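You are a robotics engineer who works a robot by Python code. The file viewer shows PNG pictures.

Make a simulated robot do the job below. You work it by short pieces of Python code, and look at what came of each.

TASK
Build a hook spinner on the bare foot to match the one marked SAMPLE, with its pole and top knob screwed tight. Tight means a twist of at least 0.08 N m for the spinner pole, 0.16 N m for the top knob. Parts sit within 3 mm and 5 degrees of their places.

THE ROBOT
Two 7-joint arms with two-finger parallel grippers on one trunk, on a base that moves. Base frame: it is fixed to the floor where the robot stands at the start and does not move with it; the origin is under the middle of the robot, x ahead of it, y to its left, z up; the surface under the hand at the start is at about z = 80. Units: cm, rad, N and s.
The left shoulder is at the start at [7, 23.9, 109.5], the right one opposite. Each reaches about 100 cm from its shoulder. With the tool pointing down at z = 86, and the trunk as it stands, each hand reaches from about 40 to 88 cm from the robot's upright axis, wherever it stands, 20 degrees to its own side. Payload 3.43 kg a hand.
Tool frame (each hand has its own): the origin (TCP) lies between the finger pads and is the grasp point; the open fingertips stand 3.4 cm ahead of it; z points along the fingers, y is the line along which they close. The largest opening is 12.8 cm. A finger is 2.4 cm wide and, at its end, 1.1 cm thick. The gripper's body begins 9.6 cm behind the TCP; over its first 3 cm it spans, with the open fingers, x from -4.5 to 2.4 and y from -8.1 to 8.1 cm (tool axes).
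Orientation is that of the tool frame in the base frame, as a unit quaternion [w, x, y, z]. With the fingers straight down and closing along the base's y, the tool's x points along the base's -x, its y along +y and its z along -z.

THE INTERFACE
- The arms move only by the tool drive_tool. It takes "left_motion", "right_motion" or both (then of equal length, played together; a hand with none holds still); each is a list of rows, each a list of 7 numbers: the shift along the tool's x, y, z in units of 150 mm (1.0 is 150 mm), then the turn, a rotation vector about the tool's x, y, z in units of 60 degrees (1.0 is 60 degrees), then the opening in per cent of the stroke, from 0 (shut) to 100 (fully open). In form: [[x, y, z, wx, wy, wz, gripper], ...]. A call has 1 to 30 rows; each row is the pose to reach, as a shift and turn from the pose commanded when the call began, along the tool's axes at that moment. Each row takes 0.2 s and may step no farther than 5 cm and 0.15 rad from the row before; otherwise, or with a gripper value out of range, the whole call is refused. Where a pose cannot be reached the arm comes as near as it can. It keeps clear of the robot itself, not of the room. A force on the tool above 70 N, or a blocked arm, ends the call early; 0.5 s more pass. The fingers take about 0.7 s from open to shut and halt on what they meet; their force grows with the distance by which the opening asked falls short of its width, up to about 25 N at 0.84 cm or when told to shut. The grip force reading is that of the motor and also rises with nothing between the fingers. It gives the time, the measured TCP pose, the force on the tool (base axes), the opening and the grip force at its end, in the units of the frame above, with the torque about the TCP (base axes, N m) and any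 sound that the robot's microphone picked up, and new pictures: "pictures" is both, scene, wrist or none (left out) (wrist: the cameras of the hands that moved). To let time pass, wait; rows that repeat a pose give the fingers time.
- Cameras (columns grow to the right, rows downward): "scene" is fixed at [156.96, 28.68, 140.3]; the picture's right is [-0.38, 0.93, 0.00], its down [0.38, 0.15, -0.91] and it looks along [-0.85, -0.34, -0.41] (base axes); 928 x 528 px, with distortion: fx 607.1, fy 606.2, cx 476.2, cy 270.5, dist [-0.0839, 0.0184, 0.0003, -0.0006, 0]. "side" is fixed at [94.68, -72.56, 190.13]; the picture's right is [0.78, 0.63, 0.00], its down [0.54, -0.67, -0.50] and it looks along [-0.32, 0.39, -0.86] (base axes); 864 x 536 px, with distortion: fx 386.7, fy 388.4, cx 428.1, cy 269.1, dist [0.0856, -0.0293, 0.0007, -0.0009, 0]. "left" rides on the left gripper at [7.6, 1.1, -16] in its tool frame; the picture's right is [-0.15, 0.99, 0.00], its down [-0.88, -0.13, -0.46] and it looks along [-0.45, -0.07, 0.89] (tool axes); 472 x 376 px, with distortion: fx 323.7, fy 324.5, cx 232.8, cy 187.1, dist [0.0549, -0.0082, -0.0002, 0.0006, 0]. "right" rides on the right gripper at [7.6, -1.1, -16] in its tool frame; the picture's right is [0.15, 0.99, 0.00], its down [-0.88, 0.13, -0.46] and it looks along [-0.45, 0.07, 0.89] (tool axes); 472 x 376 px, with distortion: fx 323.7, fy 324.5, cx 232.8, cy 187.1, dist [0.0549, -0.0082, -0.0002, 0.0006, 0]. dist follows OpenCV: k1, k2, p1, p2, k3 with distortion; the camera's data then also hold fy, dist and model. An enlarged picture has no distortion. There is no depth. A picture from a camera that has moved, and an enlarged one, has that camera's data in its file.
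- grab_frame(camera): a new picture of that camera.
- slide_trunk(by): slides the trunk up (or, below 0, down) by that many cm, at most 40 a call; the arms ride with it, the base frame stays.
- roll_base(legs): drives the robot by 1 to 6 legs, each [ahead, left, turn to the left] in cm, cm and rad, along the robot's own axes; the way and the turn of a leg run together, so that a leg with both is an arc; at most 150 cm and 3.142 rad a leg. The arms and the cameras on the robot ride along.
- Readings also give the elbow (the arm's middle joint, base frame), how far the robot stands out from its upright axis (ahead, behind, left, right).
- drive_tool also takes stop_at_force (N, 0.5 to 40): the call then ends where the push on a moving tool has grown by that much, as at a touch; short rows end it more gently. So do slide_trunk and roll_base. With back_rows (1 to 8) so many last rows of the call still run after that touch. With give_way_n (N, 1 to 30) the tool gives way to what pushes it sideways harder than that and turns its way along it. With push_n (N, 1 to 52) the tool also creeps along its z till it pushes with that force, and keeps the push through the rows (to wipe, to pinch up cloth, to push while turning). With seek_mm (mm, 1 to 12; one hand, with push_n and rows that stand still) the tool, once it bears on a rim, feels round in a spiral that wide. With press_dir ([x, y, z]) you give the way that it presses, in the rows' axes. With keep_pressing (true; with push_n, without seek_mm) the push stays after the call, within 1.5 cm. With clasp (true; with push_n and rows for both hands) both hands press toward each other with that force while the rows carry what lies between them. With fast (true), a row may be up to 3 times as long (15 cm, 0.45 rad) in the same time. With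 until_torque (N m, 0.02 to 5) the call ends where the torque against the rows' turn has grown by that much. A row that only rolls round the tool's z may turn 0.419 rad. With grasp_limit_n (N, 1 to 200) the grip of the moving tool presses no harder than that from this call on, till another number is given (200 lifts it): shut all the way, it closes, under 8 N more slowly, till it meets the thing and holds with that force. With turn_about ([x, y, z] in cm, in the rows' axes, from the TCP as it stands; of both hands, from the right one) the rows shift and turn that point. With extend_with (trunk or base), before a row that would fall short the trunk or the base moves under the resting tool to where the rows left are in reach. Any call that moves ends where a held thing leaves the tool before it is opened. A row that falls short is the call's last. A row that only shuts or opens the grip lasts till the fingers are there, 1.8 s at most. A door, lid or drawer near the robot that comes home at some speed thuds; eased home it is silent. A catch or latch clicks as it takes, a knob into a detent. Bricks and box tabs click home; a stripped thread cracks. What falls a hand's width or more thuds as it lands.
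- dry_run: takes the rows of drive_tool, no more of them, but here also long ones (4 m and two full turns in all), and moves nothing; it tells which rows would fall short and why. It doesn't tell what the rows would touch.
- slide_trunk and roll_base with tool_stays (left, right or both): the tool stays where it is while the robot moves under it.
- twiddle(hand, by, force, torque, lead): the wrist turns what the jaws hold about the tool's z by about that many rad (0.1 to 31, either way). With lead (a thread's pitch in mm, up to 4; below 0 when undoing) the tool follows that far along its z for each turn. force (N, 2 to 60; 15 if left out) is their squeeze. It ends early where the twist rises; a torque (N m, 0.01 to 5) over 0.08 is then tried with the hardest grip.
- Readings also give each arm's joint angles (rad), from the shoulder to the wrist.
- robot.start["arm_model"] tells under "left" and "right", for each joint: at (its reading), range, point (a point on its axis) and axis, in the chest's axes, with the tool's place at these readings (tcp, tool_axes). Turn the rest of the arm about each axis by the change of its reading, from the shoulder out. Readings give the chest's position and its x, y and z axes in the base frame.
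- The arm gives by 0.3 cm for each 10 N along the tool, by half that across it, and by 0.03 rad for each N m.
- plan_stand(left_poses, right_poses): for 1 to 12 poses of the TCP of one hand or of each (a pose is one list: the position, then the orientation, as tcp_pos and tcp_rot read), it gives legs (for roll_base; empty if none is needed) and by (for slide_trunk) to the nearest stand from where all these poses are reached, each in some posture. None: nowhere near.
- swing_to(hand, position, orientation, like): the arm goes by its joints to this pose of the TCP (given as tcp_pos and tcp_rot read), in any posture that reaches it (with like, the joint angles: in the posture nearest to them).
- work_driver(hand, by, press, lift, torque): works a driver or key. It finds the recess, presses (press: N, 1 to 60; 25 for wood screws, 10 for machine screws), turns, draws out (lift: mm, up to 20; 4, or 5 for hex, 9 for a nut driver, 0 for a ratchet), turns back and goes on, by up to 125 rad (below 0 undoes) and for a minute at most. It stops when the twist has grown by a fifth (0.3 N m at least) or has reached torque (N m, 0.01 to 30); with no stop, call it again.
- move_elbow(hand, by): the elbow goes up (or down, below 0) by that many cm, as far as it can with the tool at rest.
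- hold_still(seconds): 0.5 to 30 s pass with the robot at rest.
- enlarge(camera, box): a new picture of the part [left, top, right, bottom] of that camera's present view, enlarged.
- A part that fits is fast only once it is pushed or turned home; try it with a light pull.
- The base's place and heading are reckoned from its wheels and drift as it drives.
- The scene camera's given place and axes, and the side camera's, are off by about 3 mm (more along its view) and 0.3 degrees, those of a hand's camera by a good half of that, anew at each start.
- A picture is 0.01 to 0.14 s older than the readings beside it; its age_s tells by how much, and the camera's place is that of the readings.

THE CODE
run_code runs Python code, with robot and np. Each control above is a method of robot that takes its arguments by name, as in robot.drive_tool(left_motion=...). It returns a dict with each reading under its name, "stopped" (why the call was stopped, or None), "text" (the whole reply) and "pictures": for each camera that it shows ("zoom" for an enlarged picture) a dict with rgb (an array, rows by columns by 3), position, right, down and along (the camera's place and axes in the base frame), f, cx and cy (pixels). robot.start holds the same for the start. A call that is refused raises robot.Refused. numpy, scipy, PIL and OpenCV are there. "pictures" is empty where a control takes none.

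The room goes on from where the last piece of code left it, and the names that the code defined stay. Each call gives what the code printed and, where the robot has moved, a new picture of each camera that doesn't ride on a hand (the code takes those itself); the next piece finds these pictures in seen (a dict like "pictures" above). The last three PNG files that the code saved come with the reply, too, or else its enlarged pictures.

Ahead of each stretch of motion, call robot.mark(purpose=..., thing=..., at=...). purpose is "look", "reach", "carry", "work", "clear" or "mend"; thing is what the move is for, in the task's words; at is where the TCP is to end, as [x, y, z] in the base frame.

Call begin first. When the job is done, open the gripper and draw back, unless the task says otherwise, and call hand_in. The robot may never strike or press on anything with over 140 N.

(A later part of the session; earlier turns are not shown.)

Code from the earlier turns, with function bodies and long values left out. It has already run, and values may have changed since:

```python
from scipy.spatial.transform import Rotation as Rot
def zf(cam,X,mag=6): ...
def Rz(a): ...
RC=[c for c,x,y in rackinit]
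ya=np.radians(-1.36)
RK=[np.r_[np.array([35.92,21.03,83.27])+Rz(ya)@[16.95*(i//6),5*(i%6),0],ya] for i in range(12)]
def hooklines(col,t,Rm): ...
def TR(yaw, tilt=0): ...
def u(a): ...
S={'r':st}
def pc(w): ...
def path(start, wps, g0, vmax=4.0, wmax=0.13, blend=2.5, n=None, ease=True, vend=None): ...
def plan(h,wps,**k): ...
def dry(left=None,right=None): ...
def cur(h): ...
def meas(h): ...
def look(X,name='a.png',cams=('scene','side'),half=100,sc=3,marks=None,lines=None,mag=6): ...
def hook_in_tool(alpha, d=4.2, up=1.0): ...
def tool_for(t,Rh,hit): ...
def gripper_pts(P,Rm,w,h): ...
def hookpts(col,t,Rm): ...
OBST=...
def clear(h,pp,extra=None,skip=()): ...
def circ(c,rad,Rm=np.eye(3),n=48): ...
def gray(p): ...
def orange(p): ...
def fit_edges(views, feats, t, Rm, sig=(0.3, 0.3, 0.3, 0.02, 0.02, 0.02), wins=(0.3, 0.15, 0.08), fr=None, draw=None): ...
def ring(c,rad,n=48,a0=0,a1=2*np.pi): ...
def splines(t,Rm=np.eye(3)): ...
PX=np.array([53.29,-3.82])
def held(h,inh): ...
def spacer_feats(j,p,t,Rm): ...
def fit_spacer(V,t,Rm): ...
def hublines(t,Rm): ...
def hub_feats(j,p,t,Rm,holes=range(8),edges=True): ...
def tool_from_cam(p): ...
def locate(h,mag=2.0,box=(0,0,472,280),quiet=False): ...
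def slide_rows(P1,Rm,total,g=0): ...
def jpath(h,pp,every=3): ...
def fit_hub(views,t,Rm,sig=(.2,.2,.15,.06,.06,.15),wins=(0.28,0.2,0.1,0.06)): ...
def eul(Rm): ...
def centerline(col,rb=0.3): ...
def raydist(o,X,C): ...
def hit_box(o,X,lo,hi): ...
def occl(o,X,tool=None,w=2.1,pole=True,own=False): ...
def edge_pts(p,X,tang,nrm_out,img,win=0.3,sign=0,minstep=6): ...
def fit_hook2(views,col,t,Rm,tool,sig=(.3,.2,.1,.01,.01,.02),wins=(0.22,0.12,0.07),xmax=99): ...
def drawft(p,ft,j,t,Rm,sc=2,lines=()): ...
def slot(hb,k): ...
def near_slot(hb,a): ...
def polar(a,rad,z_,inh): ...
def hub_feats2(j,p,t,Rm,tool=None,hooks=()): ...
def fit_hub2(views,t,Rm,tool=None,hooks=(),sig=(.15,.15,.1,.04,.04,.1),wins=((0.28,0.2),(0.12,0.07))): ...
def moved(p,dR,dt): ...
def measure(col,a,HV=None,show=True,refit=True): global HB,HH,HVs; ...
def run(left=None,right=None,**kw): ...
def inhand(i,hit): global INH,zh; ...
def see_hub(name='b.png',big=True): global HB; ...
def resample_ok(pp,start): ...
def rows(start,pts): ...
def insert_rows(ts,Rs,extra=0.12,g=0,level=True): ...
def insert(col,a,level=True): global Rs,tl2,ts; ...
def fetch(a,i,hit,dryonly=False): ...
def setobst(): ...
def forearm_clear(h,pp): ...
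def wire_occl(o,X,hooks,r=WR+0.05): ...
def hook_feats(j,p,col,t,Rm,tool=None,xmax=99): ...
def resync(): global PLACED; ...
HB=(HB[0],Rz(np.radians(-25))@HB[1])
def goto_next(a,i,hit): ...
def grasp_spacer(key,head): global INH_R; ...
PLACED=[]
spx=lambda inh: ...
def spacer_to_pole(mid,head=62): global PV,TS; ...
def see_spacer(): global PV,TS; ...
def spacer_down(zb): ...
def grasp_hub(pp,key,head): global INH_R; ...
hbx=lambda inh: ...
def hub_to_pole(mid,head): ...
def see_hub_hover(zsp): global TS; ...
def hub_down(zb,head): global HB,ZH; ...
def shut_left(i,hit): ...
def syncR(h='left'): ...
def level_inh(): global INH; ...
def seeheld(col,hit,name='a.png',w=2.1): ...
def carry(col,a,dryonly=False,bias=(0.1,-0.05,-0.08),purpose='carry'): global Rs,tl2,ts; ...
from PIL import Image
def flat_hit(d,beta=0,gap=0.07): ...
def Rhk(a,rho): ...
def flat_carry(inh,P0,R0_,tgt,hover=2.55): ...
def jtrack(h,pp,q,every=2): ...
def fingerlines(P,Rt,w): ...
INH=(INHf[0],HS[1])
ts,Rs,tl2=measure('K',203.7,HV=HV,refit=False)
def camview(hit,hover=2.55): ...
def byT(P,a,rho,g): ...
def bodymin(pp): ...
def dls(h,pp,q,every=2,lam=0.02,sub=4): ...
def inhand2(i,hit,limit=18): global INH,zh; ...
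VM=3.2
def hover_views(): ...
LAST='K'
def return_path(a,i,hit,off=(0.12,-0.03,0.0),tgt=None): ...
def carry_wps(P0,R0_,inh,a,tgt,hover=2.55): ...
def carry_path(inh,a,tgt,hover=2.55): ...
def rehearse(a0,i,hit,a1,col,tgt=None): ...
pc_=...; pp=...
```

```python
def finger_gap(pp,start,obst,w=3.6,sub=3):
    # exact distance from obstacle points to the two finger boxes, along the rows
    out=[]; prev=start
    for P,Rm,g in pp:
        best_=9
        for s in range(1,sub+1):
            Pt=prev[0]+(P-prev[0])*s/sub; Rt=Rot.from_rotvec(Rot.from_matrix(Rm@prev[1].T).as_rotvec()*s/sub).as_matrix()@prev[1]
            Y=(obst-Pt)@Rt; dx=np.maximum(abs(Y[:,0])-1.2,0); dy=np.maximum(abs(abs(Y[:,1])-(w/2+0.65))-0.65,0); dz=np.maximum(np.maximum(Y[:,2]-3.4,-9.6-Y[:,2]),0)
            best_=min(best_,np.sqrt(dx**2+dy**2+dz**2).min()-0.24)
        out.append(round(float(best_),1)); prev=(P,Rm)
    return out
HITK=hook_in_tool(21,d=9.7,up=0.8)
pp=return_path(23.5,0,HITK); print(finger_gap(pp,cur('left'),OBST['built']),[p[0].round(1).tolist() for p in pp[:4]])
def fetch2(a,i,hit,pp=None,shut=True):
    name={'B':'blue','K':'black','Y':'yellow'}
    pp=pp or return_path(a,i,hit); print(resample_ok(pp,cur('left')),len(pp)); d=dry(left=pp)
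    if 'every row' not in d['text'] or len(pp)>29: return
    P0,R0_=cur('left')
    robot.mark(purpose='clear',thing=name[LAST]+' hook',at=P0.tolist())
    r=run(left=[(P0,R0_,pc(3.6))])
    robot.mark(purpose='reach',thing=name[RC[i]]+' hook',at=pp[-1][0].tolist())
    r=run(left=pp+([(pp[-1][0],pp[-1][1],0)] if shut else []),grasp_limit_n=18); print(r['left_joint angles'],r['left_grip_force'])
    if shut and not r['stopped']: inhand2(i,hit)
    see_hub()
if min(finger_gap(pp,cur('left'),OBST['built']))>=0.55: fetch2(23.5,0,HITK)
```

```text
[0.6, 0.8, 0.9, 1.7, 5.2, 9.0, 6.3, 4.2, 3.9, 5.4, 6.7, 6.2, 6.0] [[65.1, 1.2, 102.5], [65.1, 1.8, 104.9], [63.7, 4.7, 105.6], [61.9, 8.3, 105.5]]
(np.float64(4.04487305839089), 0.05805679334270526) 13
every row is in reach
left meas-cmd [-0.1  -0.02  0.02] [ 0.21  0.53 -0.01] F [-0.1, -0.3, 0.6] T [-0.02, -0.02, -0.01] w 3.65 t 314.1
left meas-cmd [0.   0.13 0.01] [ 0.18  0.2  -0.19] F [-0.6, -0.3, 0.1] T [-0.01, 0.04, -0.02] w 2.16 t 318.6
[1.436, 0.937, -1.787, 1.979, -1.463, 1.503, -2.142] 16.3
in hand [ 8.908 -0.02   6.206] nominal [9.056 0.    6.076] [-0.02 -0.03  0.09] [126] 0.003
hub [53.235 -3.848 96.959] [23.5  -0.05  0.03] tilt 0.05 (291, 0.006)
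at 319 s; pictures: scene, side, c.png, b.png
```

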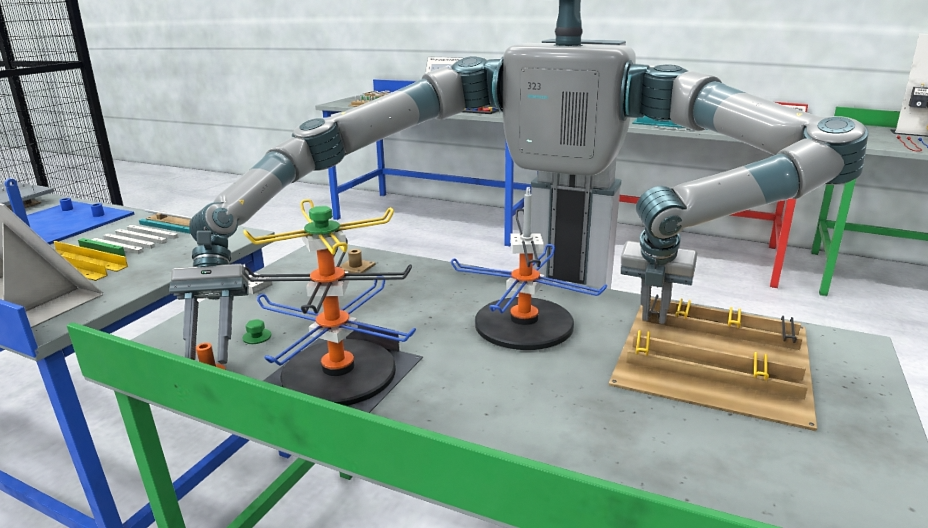

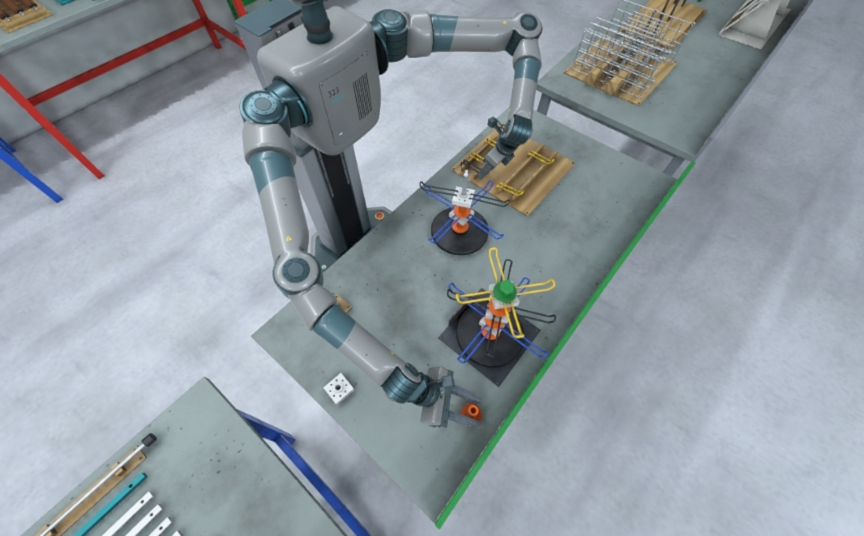

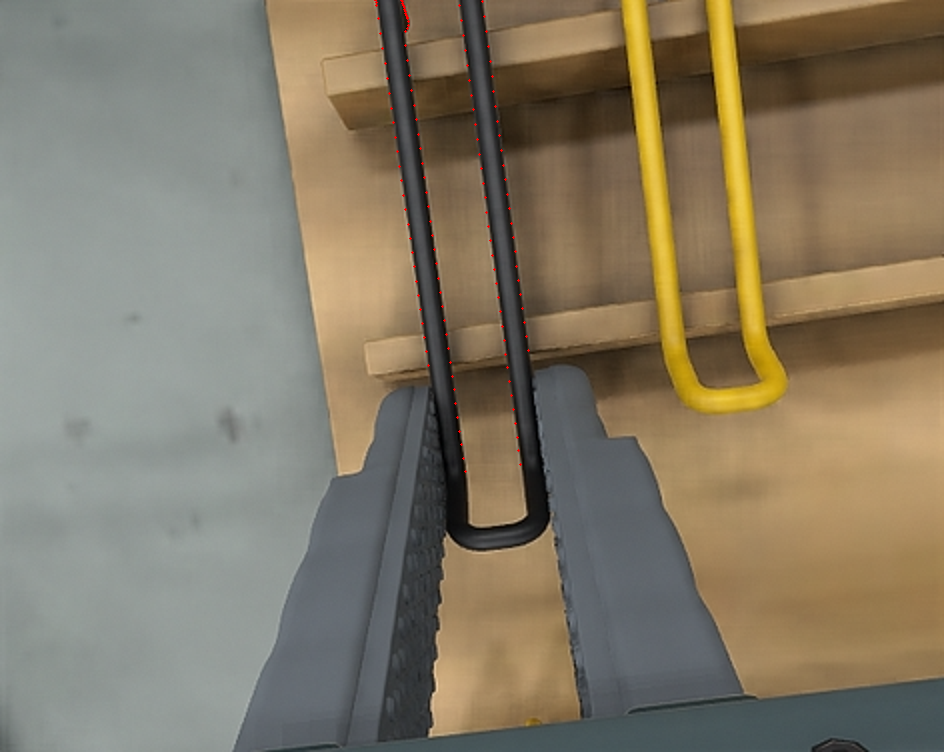

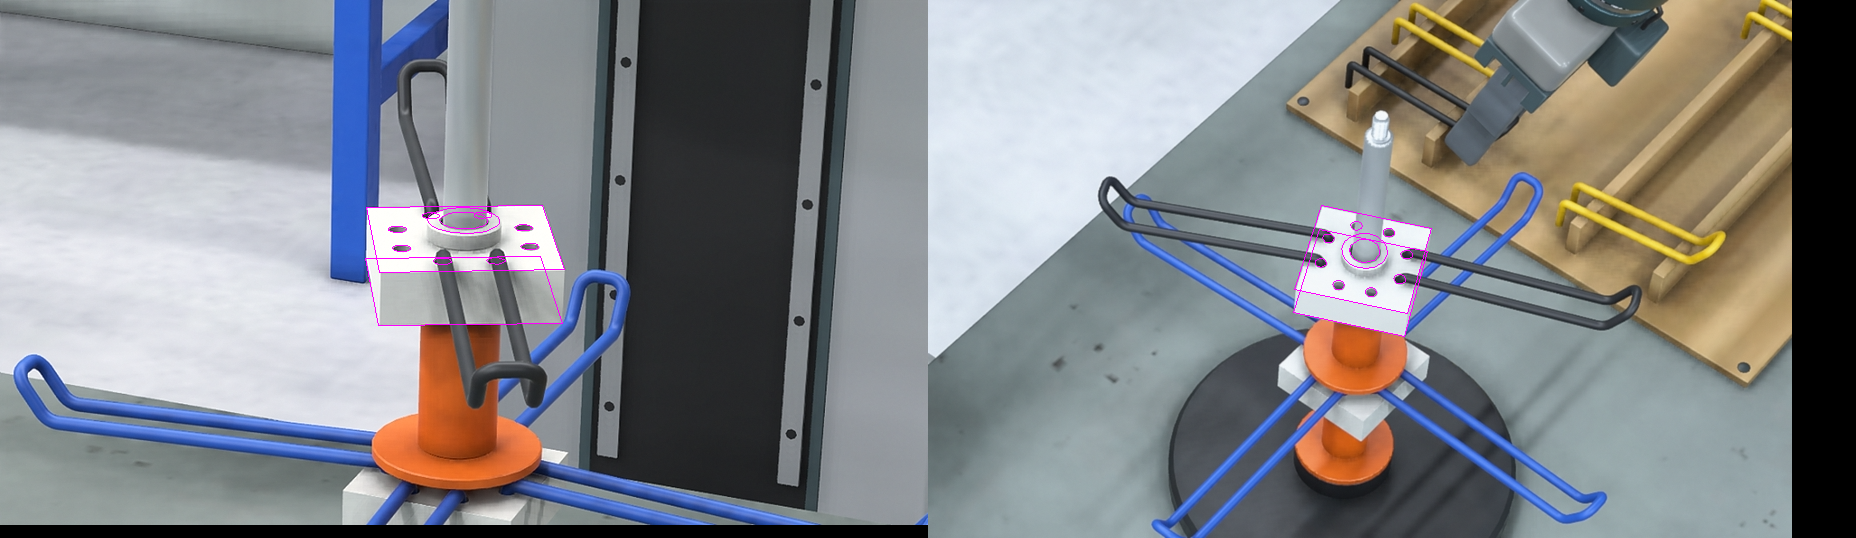

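```python
pp=carry('K',-66.5,bias=(0.05,-0.08,-0.05))
```

```text
clearance {'sample': (7.5, 18), 'pole': (2.3, 22), 'built': (1.9, 22), 'knob': (42.0, 22), 'hub2': (1.2, 22)} lowest 83.02 rows 23
(np.float64(3.098948093980731), 0.14131633399086527)
every row is in reach
left meas-cmd [-0.14  0.01 -0.12] [ 0.35 -0.   -0.04] F [0.3, -0.4, -0.5] T [-0.01, 0.02, 0.01] w 2.16 t 324.1
[1.738, -0.058, -1.688, 1.326, -1.306, 1.85, -2.927]
hub [53.235 -3.848 96.959] [23.5  -0.05  0.03]  handcam (44, 0.005) true-cmd [-0.1   0.    0.04]
tip in slot frame: hand only [ 0.039 -0.071  0.928] all [-0.017 -0.084  0.955] rot [ 0.11 -0.13  0.03] [121, 0, 129] 0.005 inh [ 8.979 -0.012  6.2  ]
at 324 s; pictures: scene, side, a.png
```

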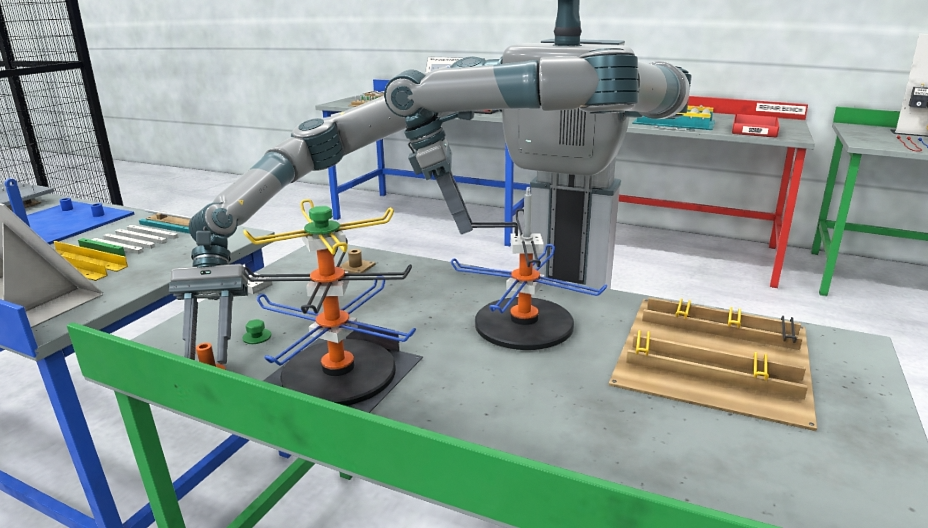

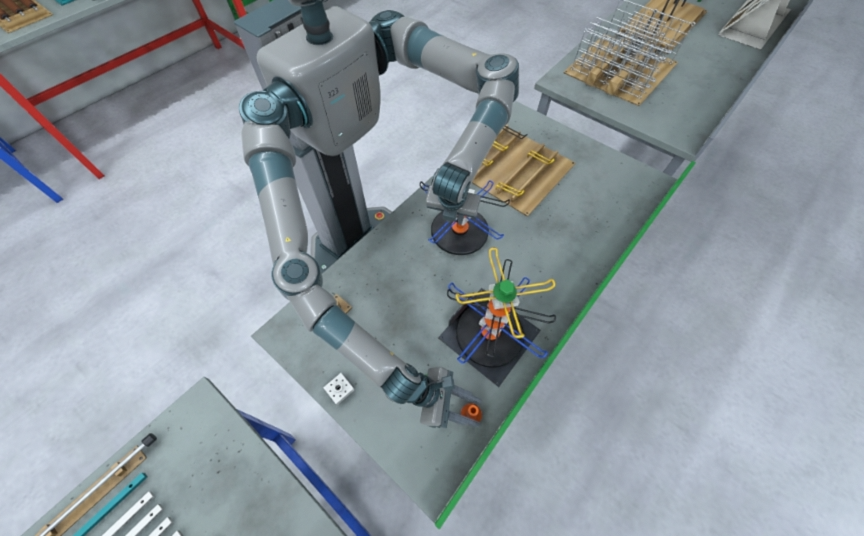

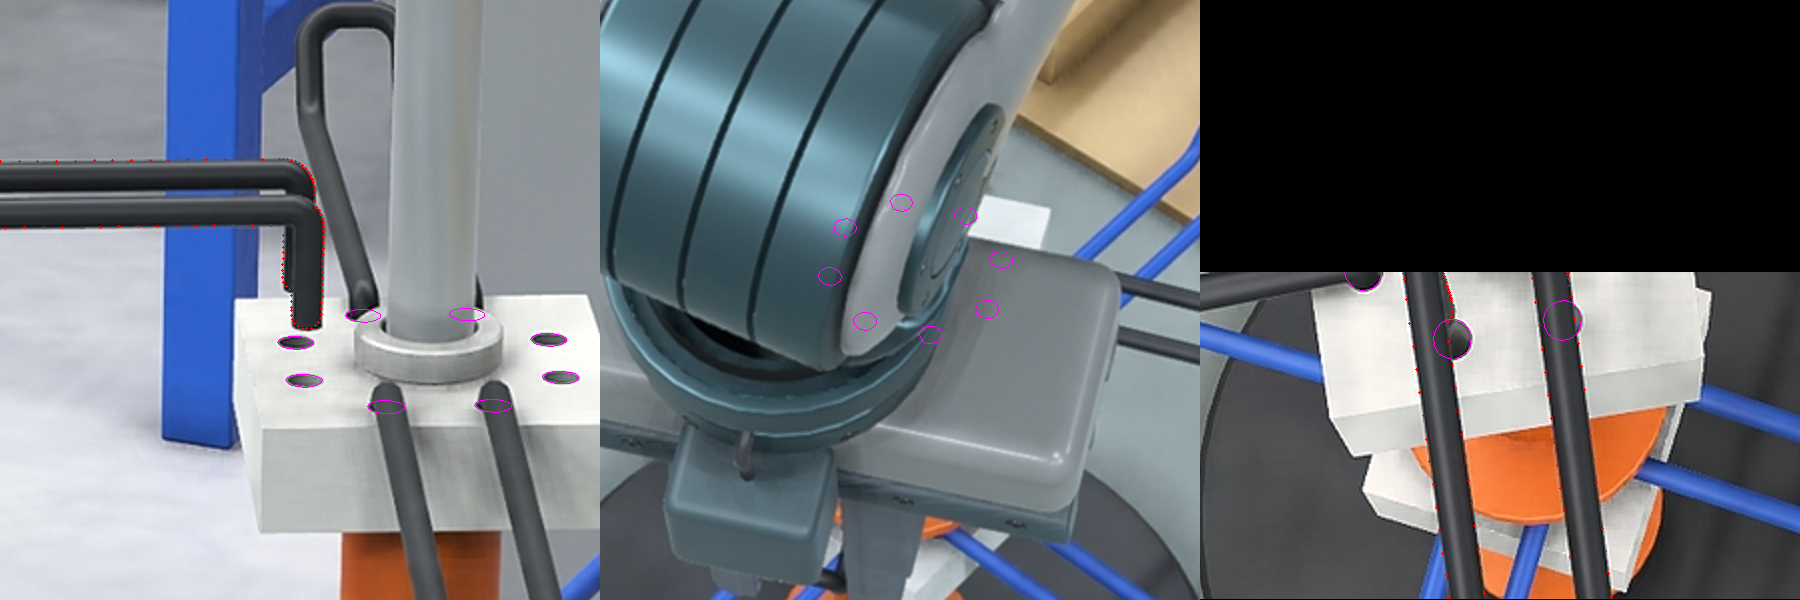

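```python
d=dry(left=insert_rows(ts,Rs))
if 'every row' in d['text']: insert('K',-66.5)
```

```text
every row is in reach
left meas-cmd [-0.18  0.01  0.08] [0.26 0.04 0.1 ] F [0.0, 0.0, 1.7] T [0.12, 0.07, 0.01] w 2.16 t 326.3
hub [53.179 -3.836 96.954] [23.62 -0.09  0.23] (121, 0.006) handcam (23, 0.004) true-cmd [-0.12  0.06  0.08]
tip in slot frame: hand only [-0.043 -0.006 -1.712] all [-0.031 -0.004 -1.651] rot [ 0.14 -0.02 -0.1 ] [70, 0, 115] 0.004 inh [ 8.98  -0.018  6.166]
at 326 s; pictures: scene, side, a.png
```

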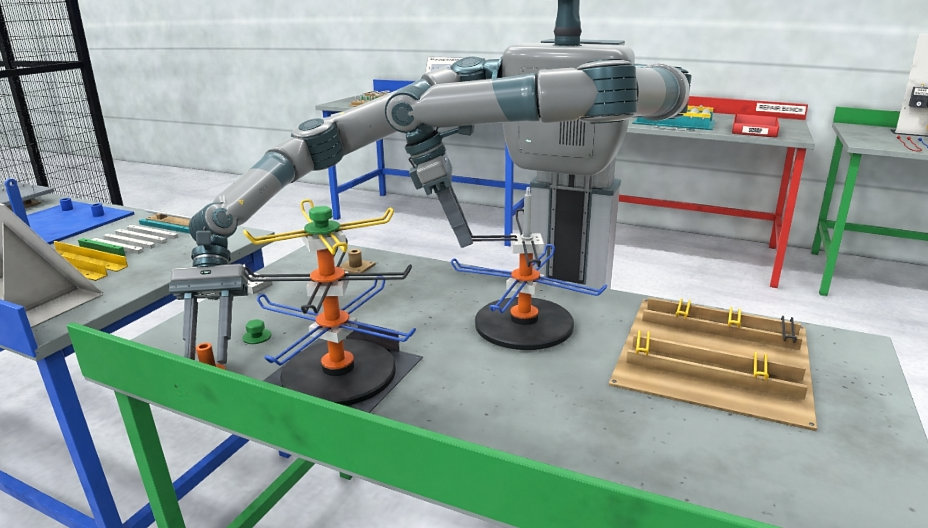

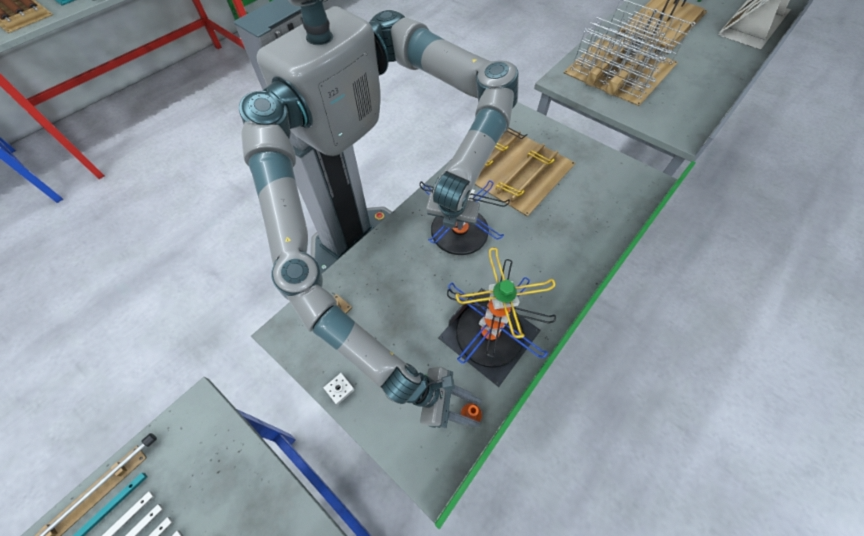

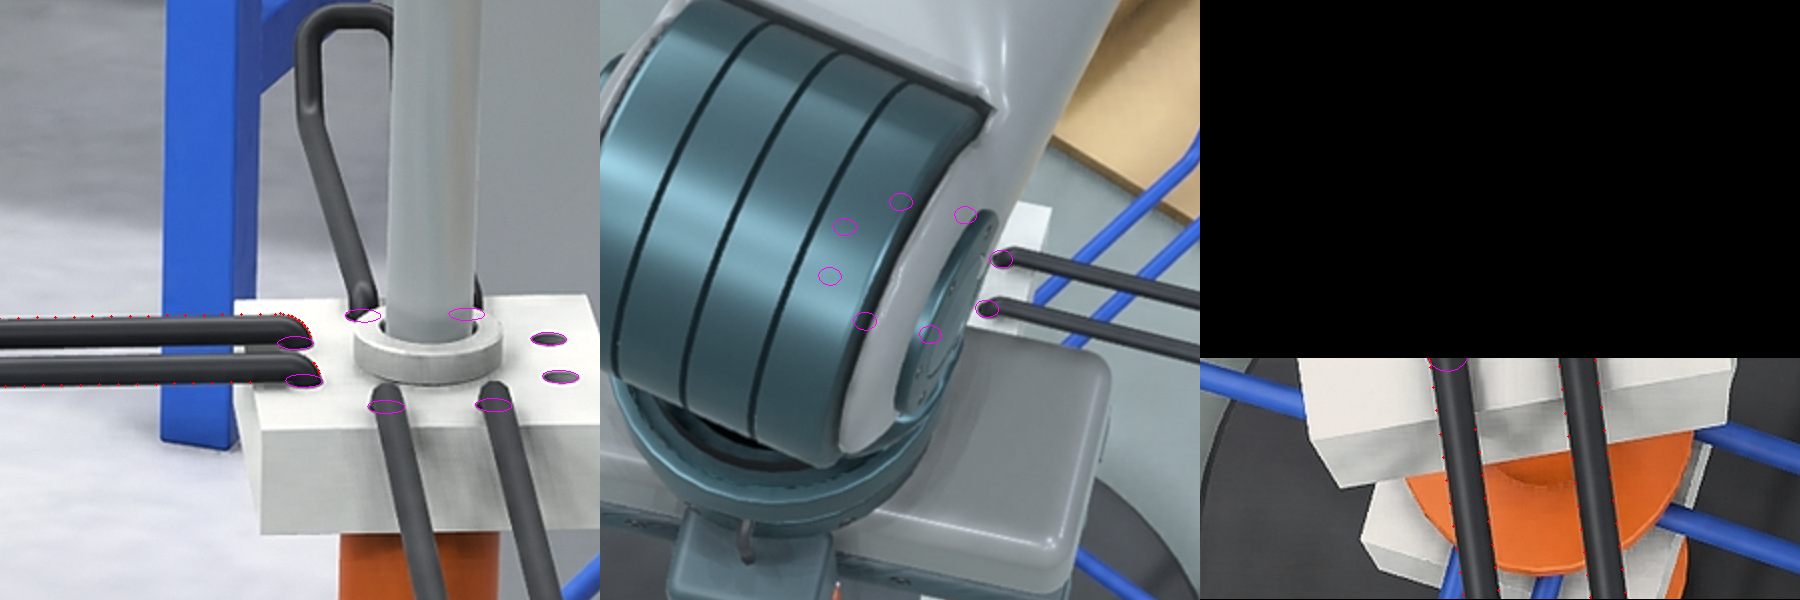

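```python
PLACED.append(('K',ts,Rs)); setobst(); LAST='K'
HITK=hook_in_tool(22,d=9.7,up=0.8)
pp,pc_=rehearse(-66.4,5,HITK,113.6,'K'); fg=finger_gap(pp,cur('left'),OBST['built']); print(fg,[p[0].round(0).tolist() for p in pp[::2]])
o=dls('left',pp+pc_,np.array(S['r']['left_joint angles']),4)
```

```text
clearance {'sample': (9.3, 0), 'pole': (7.5, 1), 'built': (2.6, 3), 'knob': (44.4, 0), 'hub2': (6.2, 2)} lowest 82.08 rows 20
clearance {'sample': (27.6, 19), 'pole': (2.2, 19), 'built': (1.8, 19), 'knob': (56.0, 19), 'hub2': (1.2, 19)} lowest 82.99 rows 20
19 [(227, 8), (201, 12), (228, 14), (203, 18), (256, 19), (178, 32)]
every row is in reach
[0.6, 0.6, 1.5, 3.4, 4.1, 2.4, 2.2, 3.3, 4.7, 7.4, 9.0, 9.0, 9.0, 9.0, 9.0, 9.0, 9.0, 9.0, 9.0, 9.0, 9.0, 9.0] [[58.0, -16.0, 103.0], [60.0, -13.0, 106.0], [64.0, -6.0, 107.0], [64.0, 2.0, 107.0], [62.0, 10.0, 106.0], [59.0, 17.0, 104.0], [56.0, 24.0, 101.0], [54.0, 31.0, 99.0], [51.0, 38.0, 96.0], [48.0, 45.0, 93.0], [47.0, 46.0, 87.0]]
[[  1.74  -0.07  -1.68   1.28  -1.3    1.87  -2.95   0.   128.59  58.8  -15.39 104.96]
 [  1.75   0.19  -1.7    1.22  -1.24   1.9   -2.77   0.   129.03  64.78  -1.98 106.78]
 [  1.76   0.58  -1.73   1.51  -1.18   1.83  -2.47   0.   128.22  60.77  13.35 105.39]
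 [  1.71   0.92  -1.78   1.71  -1.28   1.78  -2.52   0.   125.15  54.97  27.31  99.91]
 [  1.66   1.21  -1.84   1.71  -1.4    1.73  -2.7    0.   122.53  49.16  41.28  94.43]
 [  1.52   1.24  -1.9    1.62  -1.47   1.56  -2.81   0.   119.91  47.3   45.74  85.68]
 [  1.65   1.27  -1.84   1.68  -1.4    1.72  -2.68   0.   122.15  47.51  44.29  93.73]
 [  1.71   1.25  -1.79   1.8   -1.2    1.64  -2.     0.   123.41  48.84  34.76  98.48]
 [  1.79   1.21  -1.76   1.97  -1.13   1.44  -1.26   0.   125.1   50.18  25.1  103.13]
 [  1.88   1.11  -1.76   2.2   -1.26   1.21  -0.4    0.   127.9   50.19  15.06 106.51]
 [  1.87   0.96  -1.8    2.37  -1.53   1.09   0.25   0.   129.13  48.08   7.79 104.01]]
at 326 s; pictures: scene, side
```

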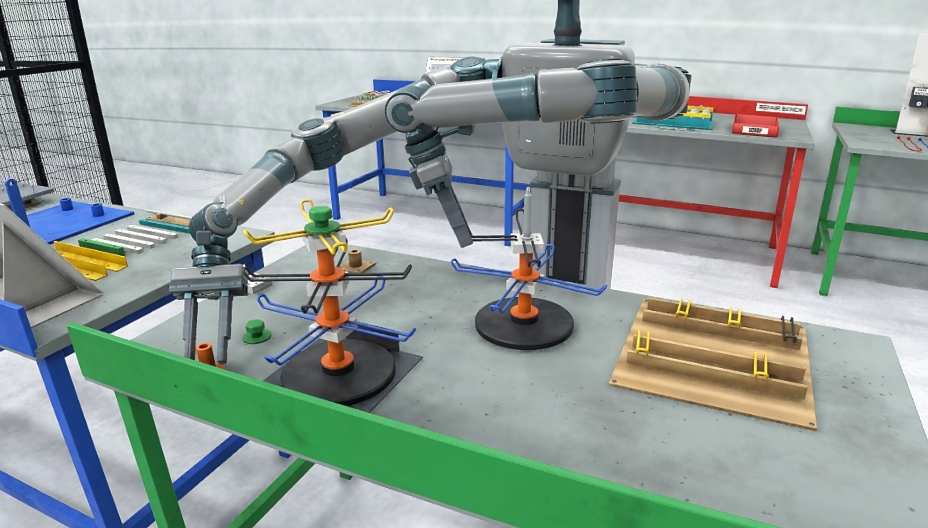

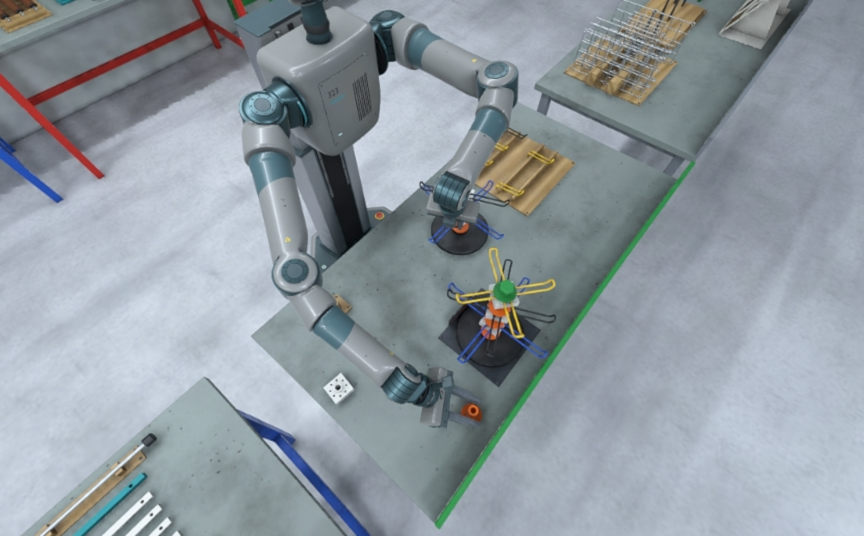

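```python
fetch2(-66.4,5,HITK,pp)
```

```text
(np.float64(4.020636715882808), 0.1286447204815058) 22
every row is in reach
left meas-cmd [-0.21  0.02 -0.1 ] [ 0.29 -0.12  0.07] F [0.1, -0.8, 0.0] T [0.01, -0.02, -0.02] w 3.64 t 326.9
left meas-cmd [-0.17  0.01 -0.05] [-0.06  0.26 -0.15] F [-0.8, -0.6, -0.1] T [0.01, 0.05, -0.02] w 2.14 t 333.1
[1.599, 1.243, -1.988, 1.635, -1.454, 1.541, -2.803] 16.3
in hand [ 8.77  -0.04   6.308] nominal [8.994 0.    6.234] [ 0.07 -0.07  0.09] [134] 0.004
hub [53.222 -3.777 97.025] [23.4   0.13  2.91] tilt 2.91 (236, 0.006)
at 333 s; pictures: scene, side, c.png, b.png
```

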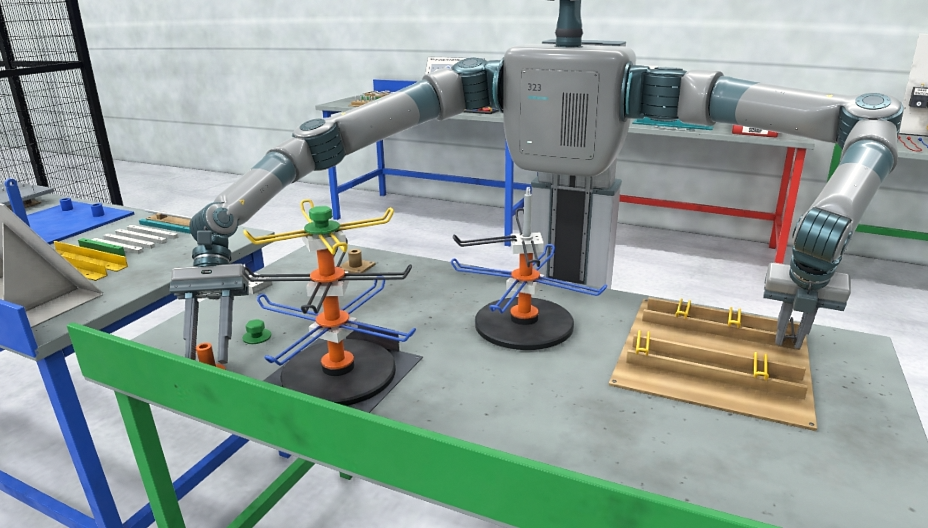

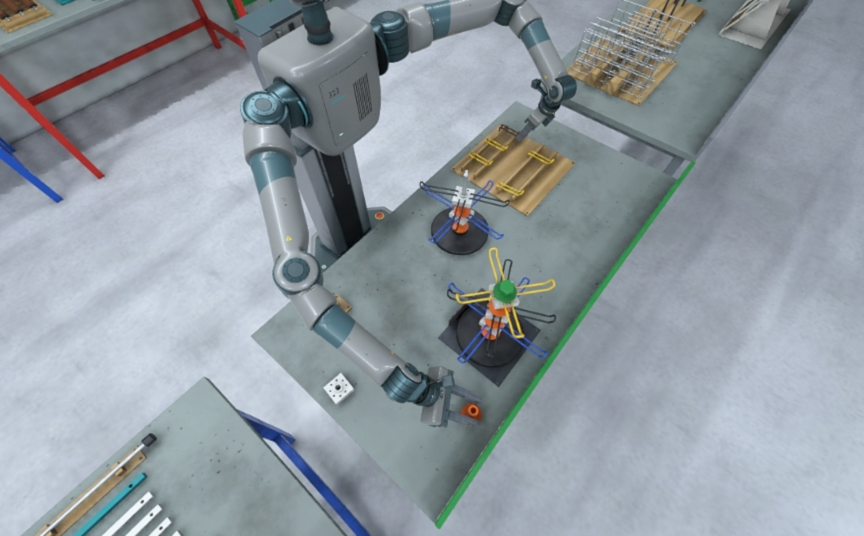

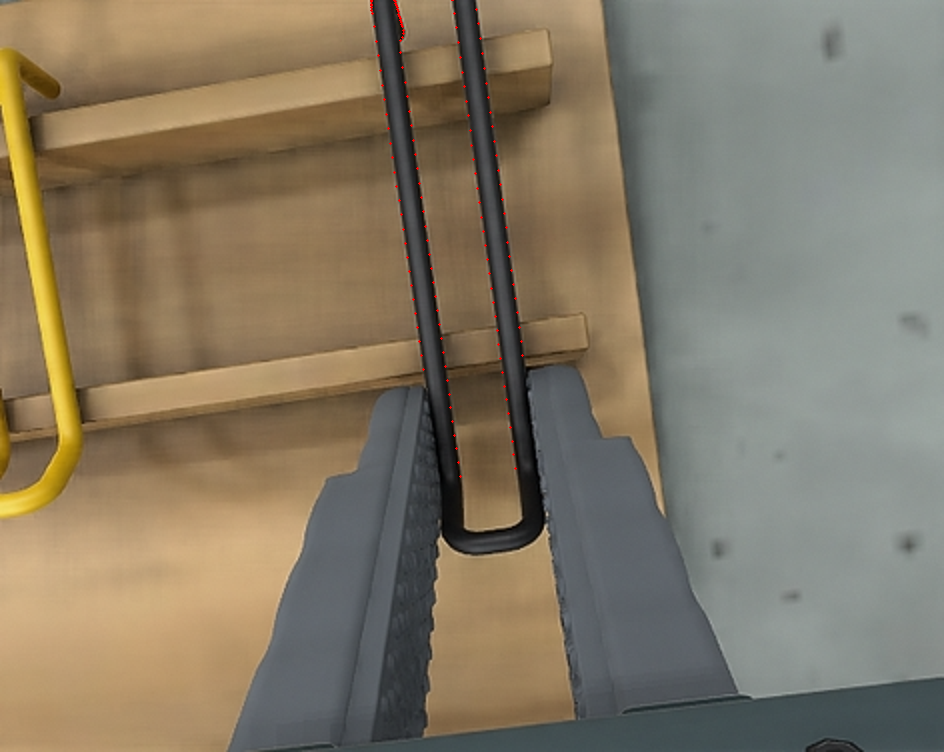

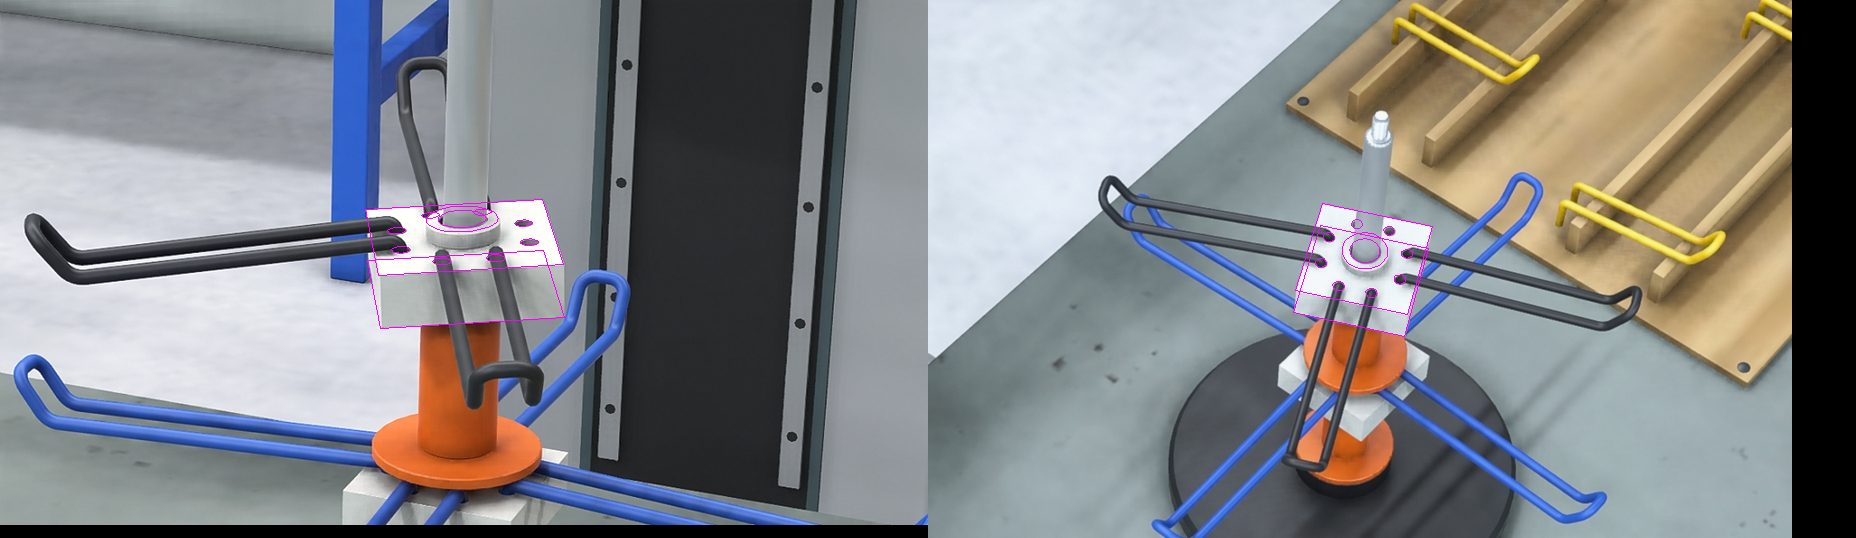

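```python
pp=carry('K',113.4,bias=(0.05,0.05,-0.08))
```

```text
clearance {'sample': (27.4, 19), 'pole': (2.1, 19), 'built': (1.8, 19), 'knob': (55.9, 19), 'hub2': (1.4, 19)} lowest 82.99 rows 20
(np.float64(3.0235207900689245), 0.1384533516535195)
every row is in reach
STOP stopped in row 8 (left hand): the held thing left the tool; the commanded pose is now the measured one
left meas-cmd [0. 0. 0.] [0. 0. 0.] F [0.5, -0.8, -0.4] T [-0.03, 0.0, -0.01] w 0.0 t 335.1
[1.733, 1.264, -1.869, 1.751, -1.281, 1.689, -2.347]
at 335 s; pictures: scene, side
```

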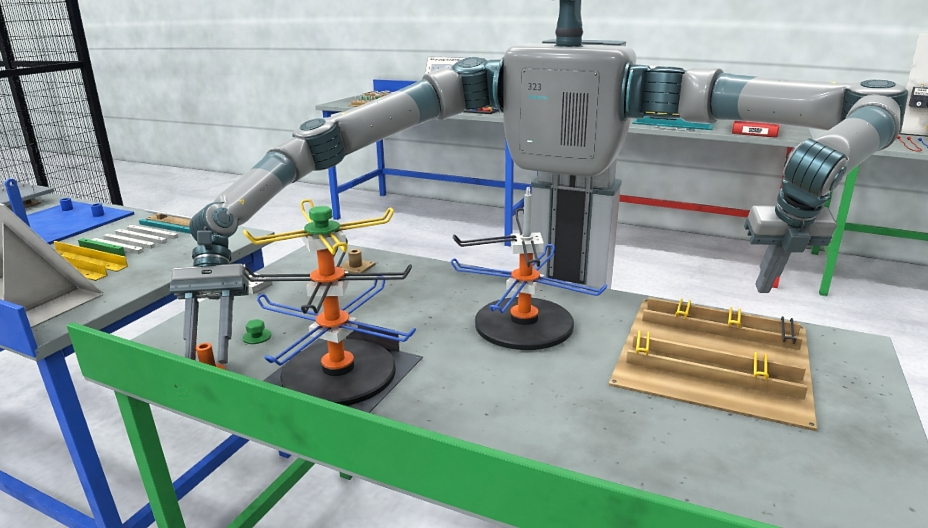

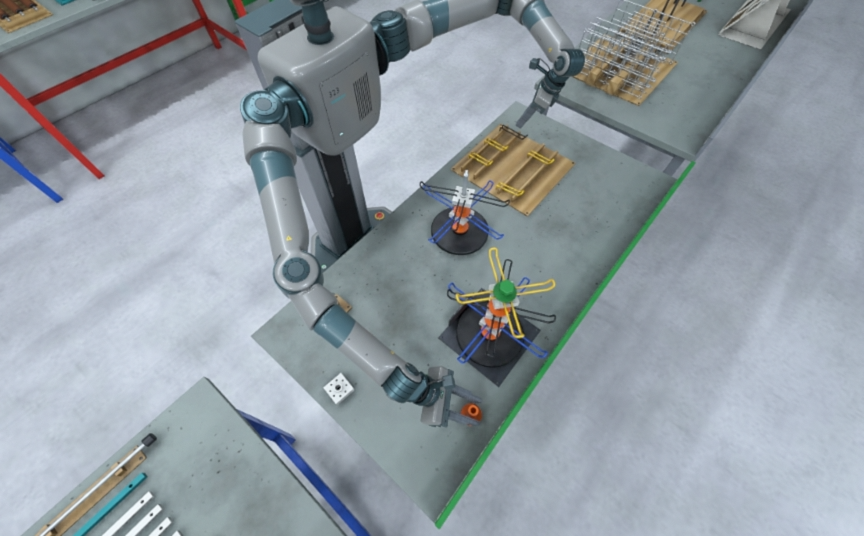

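```python
print(S['r']['text'])
X=RK[5][:3]+[5,0,0]
V=look(X,'a.png',half=150,sc=3,lines=hooklines('K',RK[5][:3],Rz(ya)))
t,Rm,n,e,ft=fit_hook2([V['scene'],V['side']],'K',RK[5][:3],Rz(ya),meas('left'),sig=(.6,.6,.2,.03,.03,.08),wins=(0.4,0.2,0.08)); print(t,eul(Rm),n,e,RK[5])
print([(p[0].round(2).tolist(),p[2]) for p in pp[:9]])
Image.fromarray(robot.grab_frame(camera='left')['pictures']['left']['rgb']).resize((944,752)).save('b.png')
```

```text
time_s: 335.1
left_tcp_pos: [48.04, 39.58, 96.06]
left_tcp_rot: [-0.187, -0.157, 0.969, -0.029]
left_wrist_force: [0.5, -0.8, -0.4]
left_wrist_torque: [-0.03, 0.0, -0.01]
left_grip_width: 0.0
left_grip_force: 19.3
left_joint angles: [1.733, 1.264, -1.869, 1.751, -1.281, 1.689, -2.347]
left_elbow: [24.87, 54.78, 123.19]
right_tcp_pos: [90.6, -50.61, 85.54]
right_tcp_rot: [-0.101, 0.893, 0.239, 0.367]
right_wrist_force: [-0.4, 0.1, 0.1]
right_wrist_torque: [-0.01, 0.01, 0.0]
right_grip_width: 4.48
right_grip_force: 0.0
right_joint angles: [1.267, 0.667, -1.492, 0.703, -1.079, 0.672, -0.813]
right_elbow: [43.01, -57.06, 110.99]
left joints allow a turn about the tool's z of: [0.524, -5.411]
trunk travel left (down, up): [-69.7, 24.3]
robot x, y, heading: [2.37, -9.38, -0.002]
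stands out: [93.0, 29.9, 71.4, 56.2]
chest position: [2.48, -9.04, 121.57]
chest axes: [[1.0, 0.0006, -0.0042], [-0.0006, 1.0, -0.0011], [0.0042, 0.0011, 1.0]]
stopped in row 8 (left hand): the held thing left the tool; the commanded pose is now the measured one
[36.899 45.935 83.269] [-1.57  0.08  0.27] [155, 212] 0.011 [36.513 46.023 83.27  -0.024]
[([47.3, 45.74, 86.59], 0.0), ([47.3, 45.74, 88.78], 0.0), ([47.33, 45.57, 91.68], 0.0), ([47.51, 44.28, 93.74], 0.0), ([47.83, 41.97, 95.02], 0.0), ([48.16, 39.54, 96.2], 0.0), ([48.5, 37.11, 97.39], 0.0), ([48.83, 34.68, 98.58], 0.0), ([49.17, 32.24, 99.76], 0.0)]
at 335 s; pictures: a.png, b.png
```

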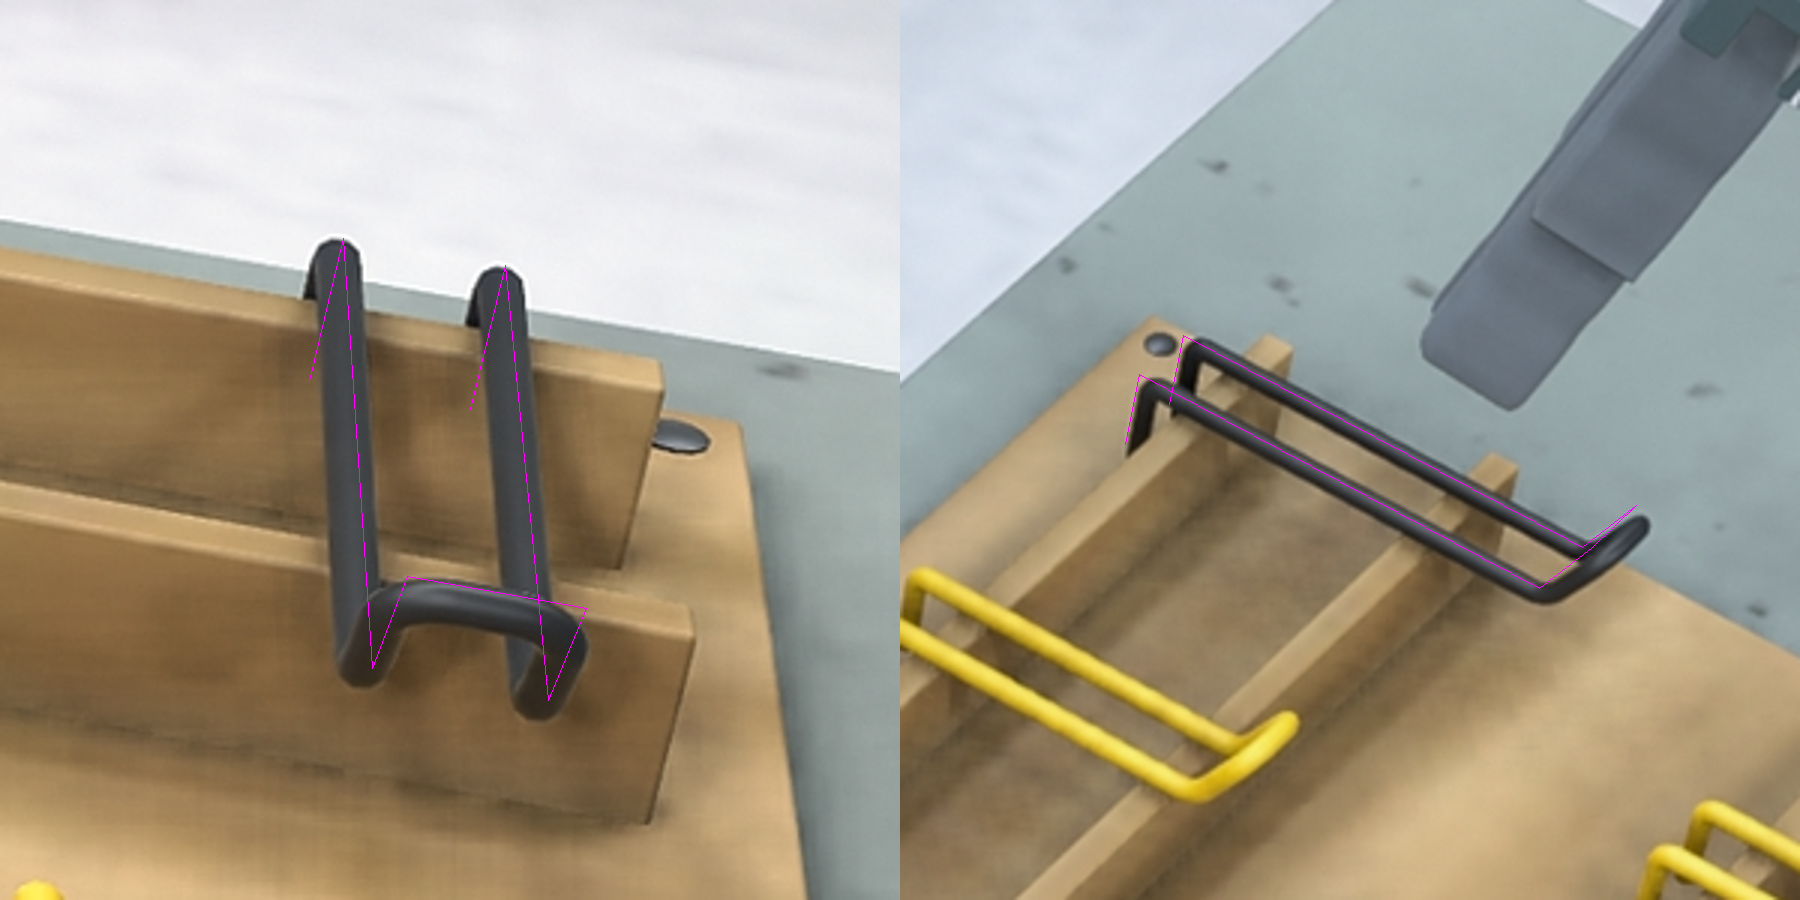

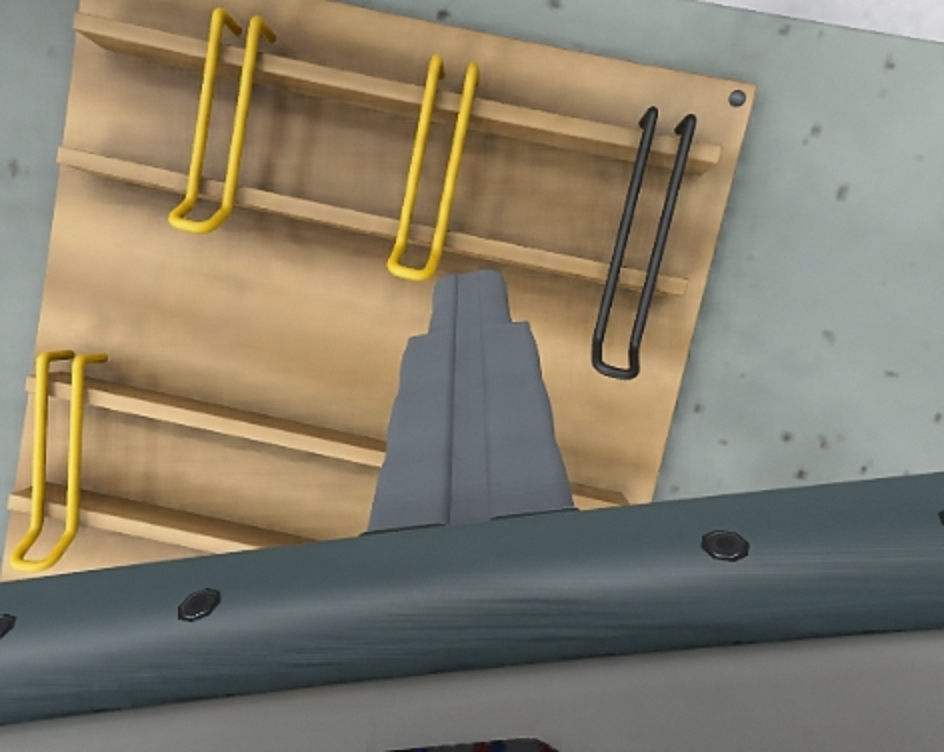

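```python
RK[5][:2]=t[:2]
HITK=hook_in_tool(22,d=9.6,up=1.0)
Pg,Rg=tool_for(RK[5][:3]+[0.15,0.0,0.0],Rz(np.radians(-1.57)),HITK)
pp=plan('left',[(Pg+[0,-0.5,6.5],Rg,pc(3.6)),(Pg,Rg,pc(3.5))],vmax=3.0,wmax=0.12,blend=1.4); print(len(pp),[(p[0].round(1).tolist(),round(p[2]*.128,1)) for p in pp]); d=dry(left=pp)
if 'every row' in d['text']:
    robot.mark(purpose='mend',thing='black hook',at=Pg.tolist())
    r=run(left=pp+[(Pg,Rg,0)],grasp_limit_n=200); print(r['left_grip_force'],r['left_joint angles'])
    inhand2(5,HITK)
```

```text
8 [([48.0, 40.1, 95.7], 0.3), ([47.9, 41.2, 94.9], 1.1), ([47.7, 42.8, 93.7], 2.1), ([47.6, 44.4, 92.4], 3.1), ([47.5, 45.2, 90.5], 3.6), ([47.5, 45.4, 88.1], 3.5), ([47.5, 45.6, 86.2], 3.5), ([47.5, 45.6, 85.5], 3.5)]
every row is in reach
left meas-cmd [0.01 0.08 0.17] [ 0.21 -0.1  -0.34] F [-0.1, -0.3, 0.1] T [-0.01, -0.01, -0.01] w 2.14 t 337.4
24.8 [1.552, 1.239, -1.934, 1.625, -1.473, 1.548, -2.806]
in hand [9.03  0.039 6.376] nominal [8.901 0.    5.996] [-0.37 -0.    0.05] [124] 0.003
at 337 s; pictures: scene, side, c.png
```

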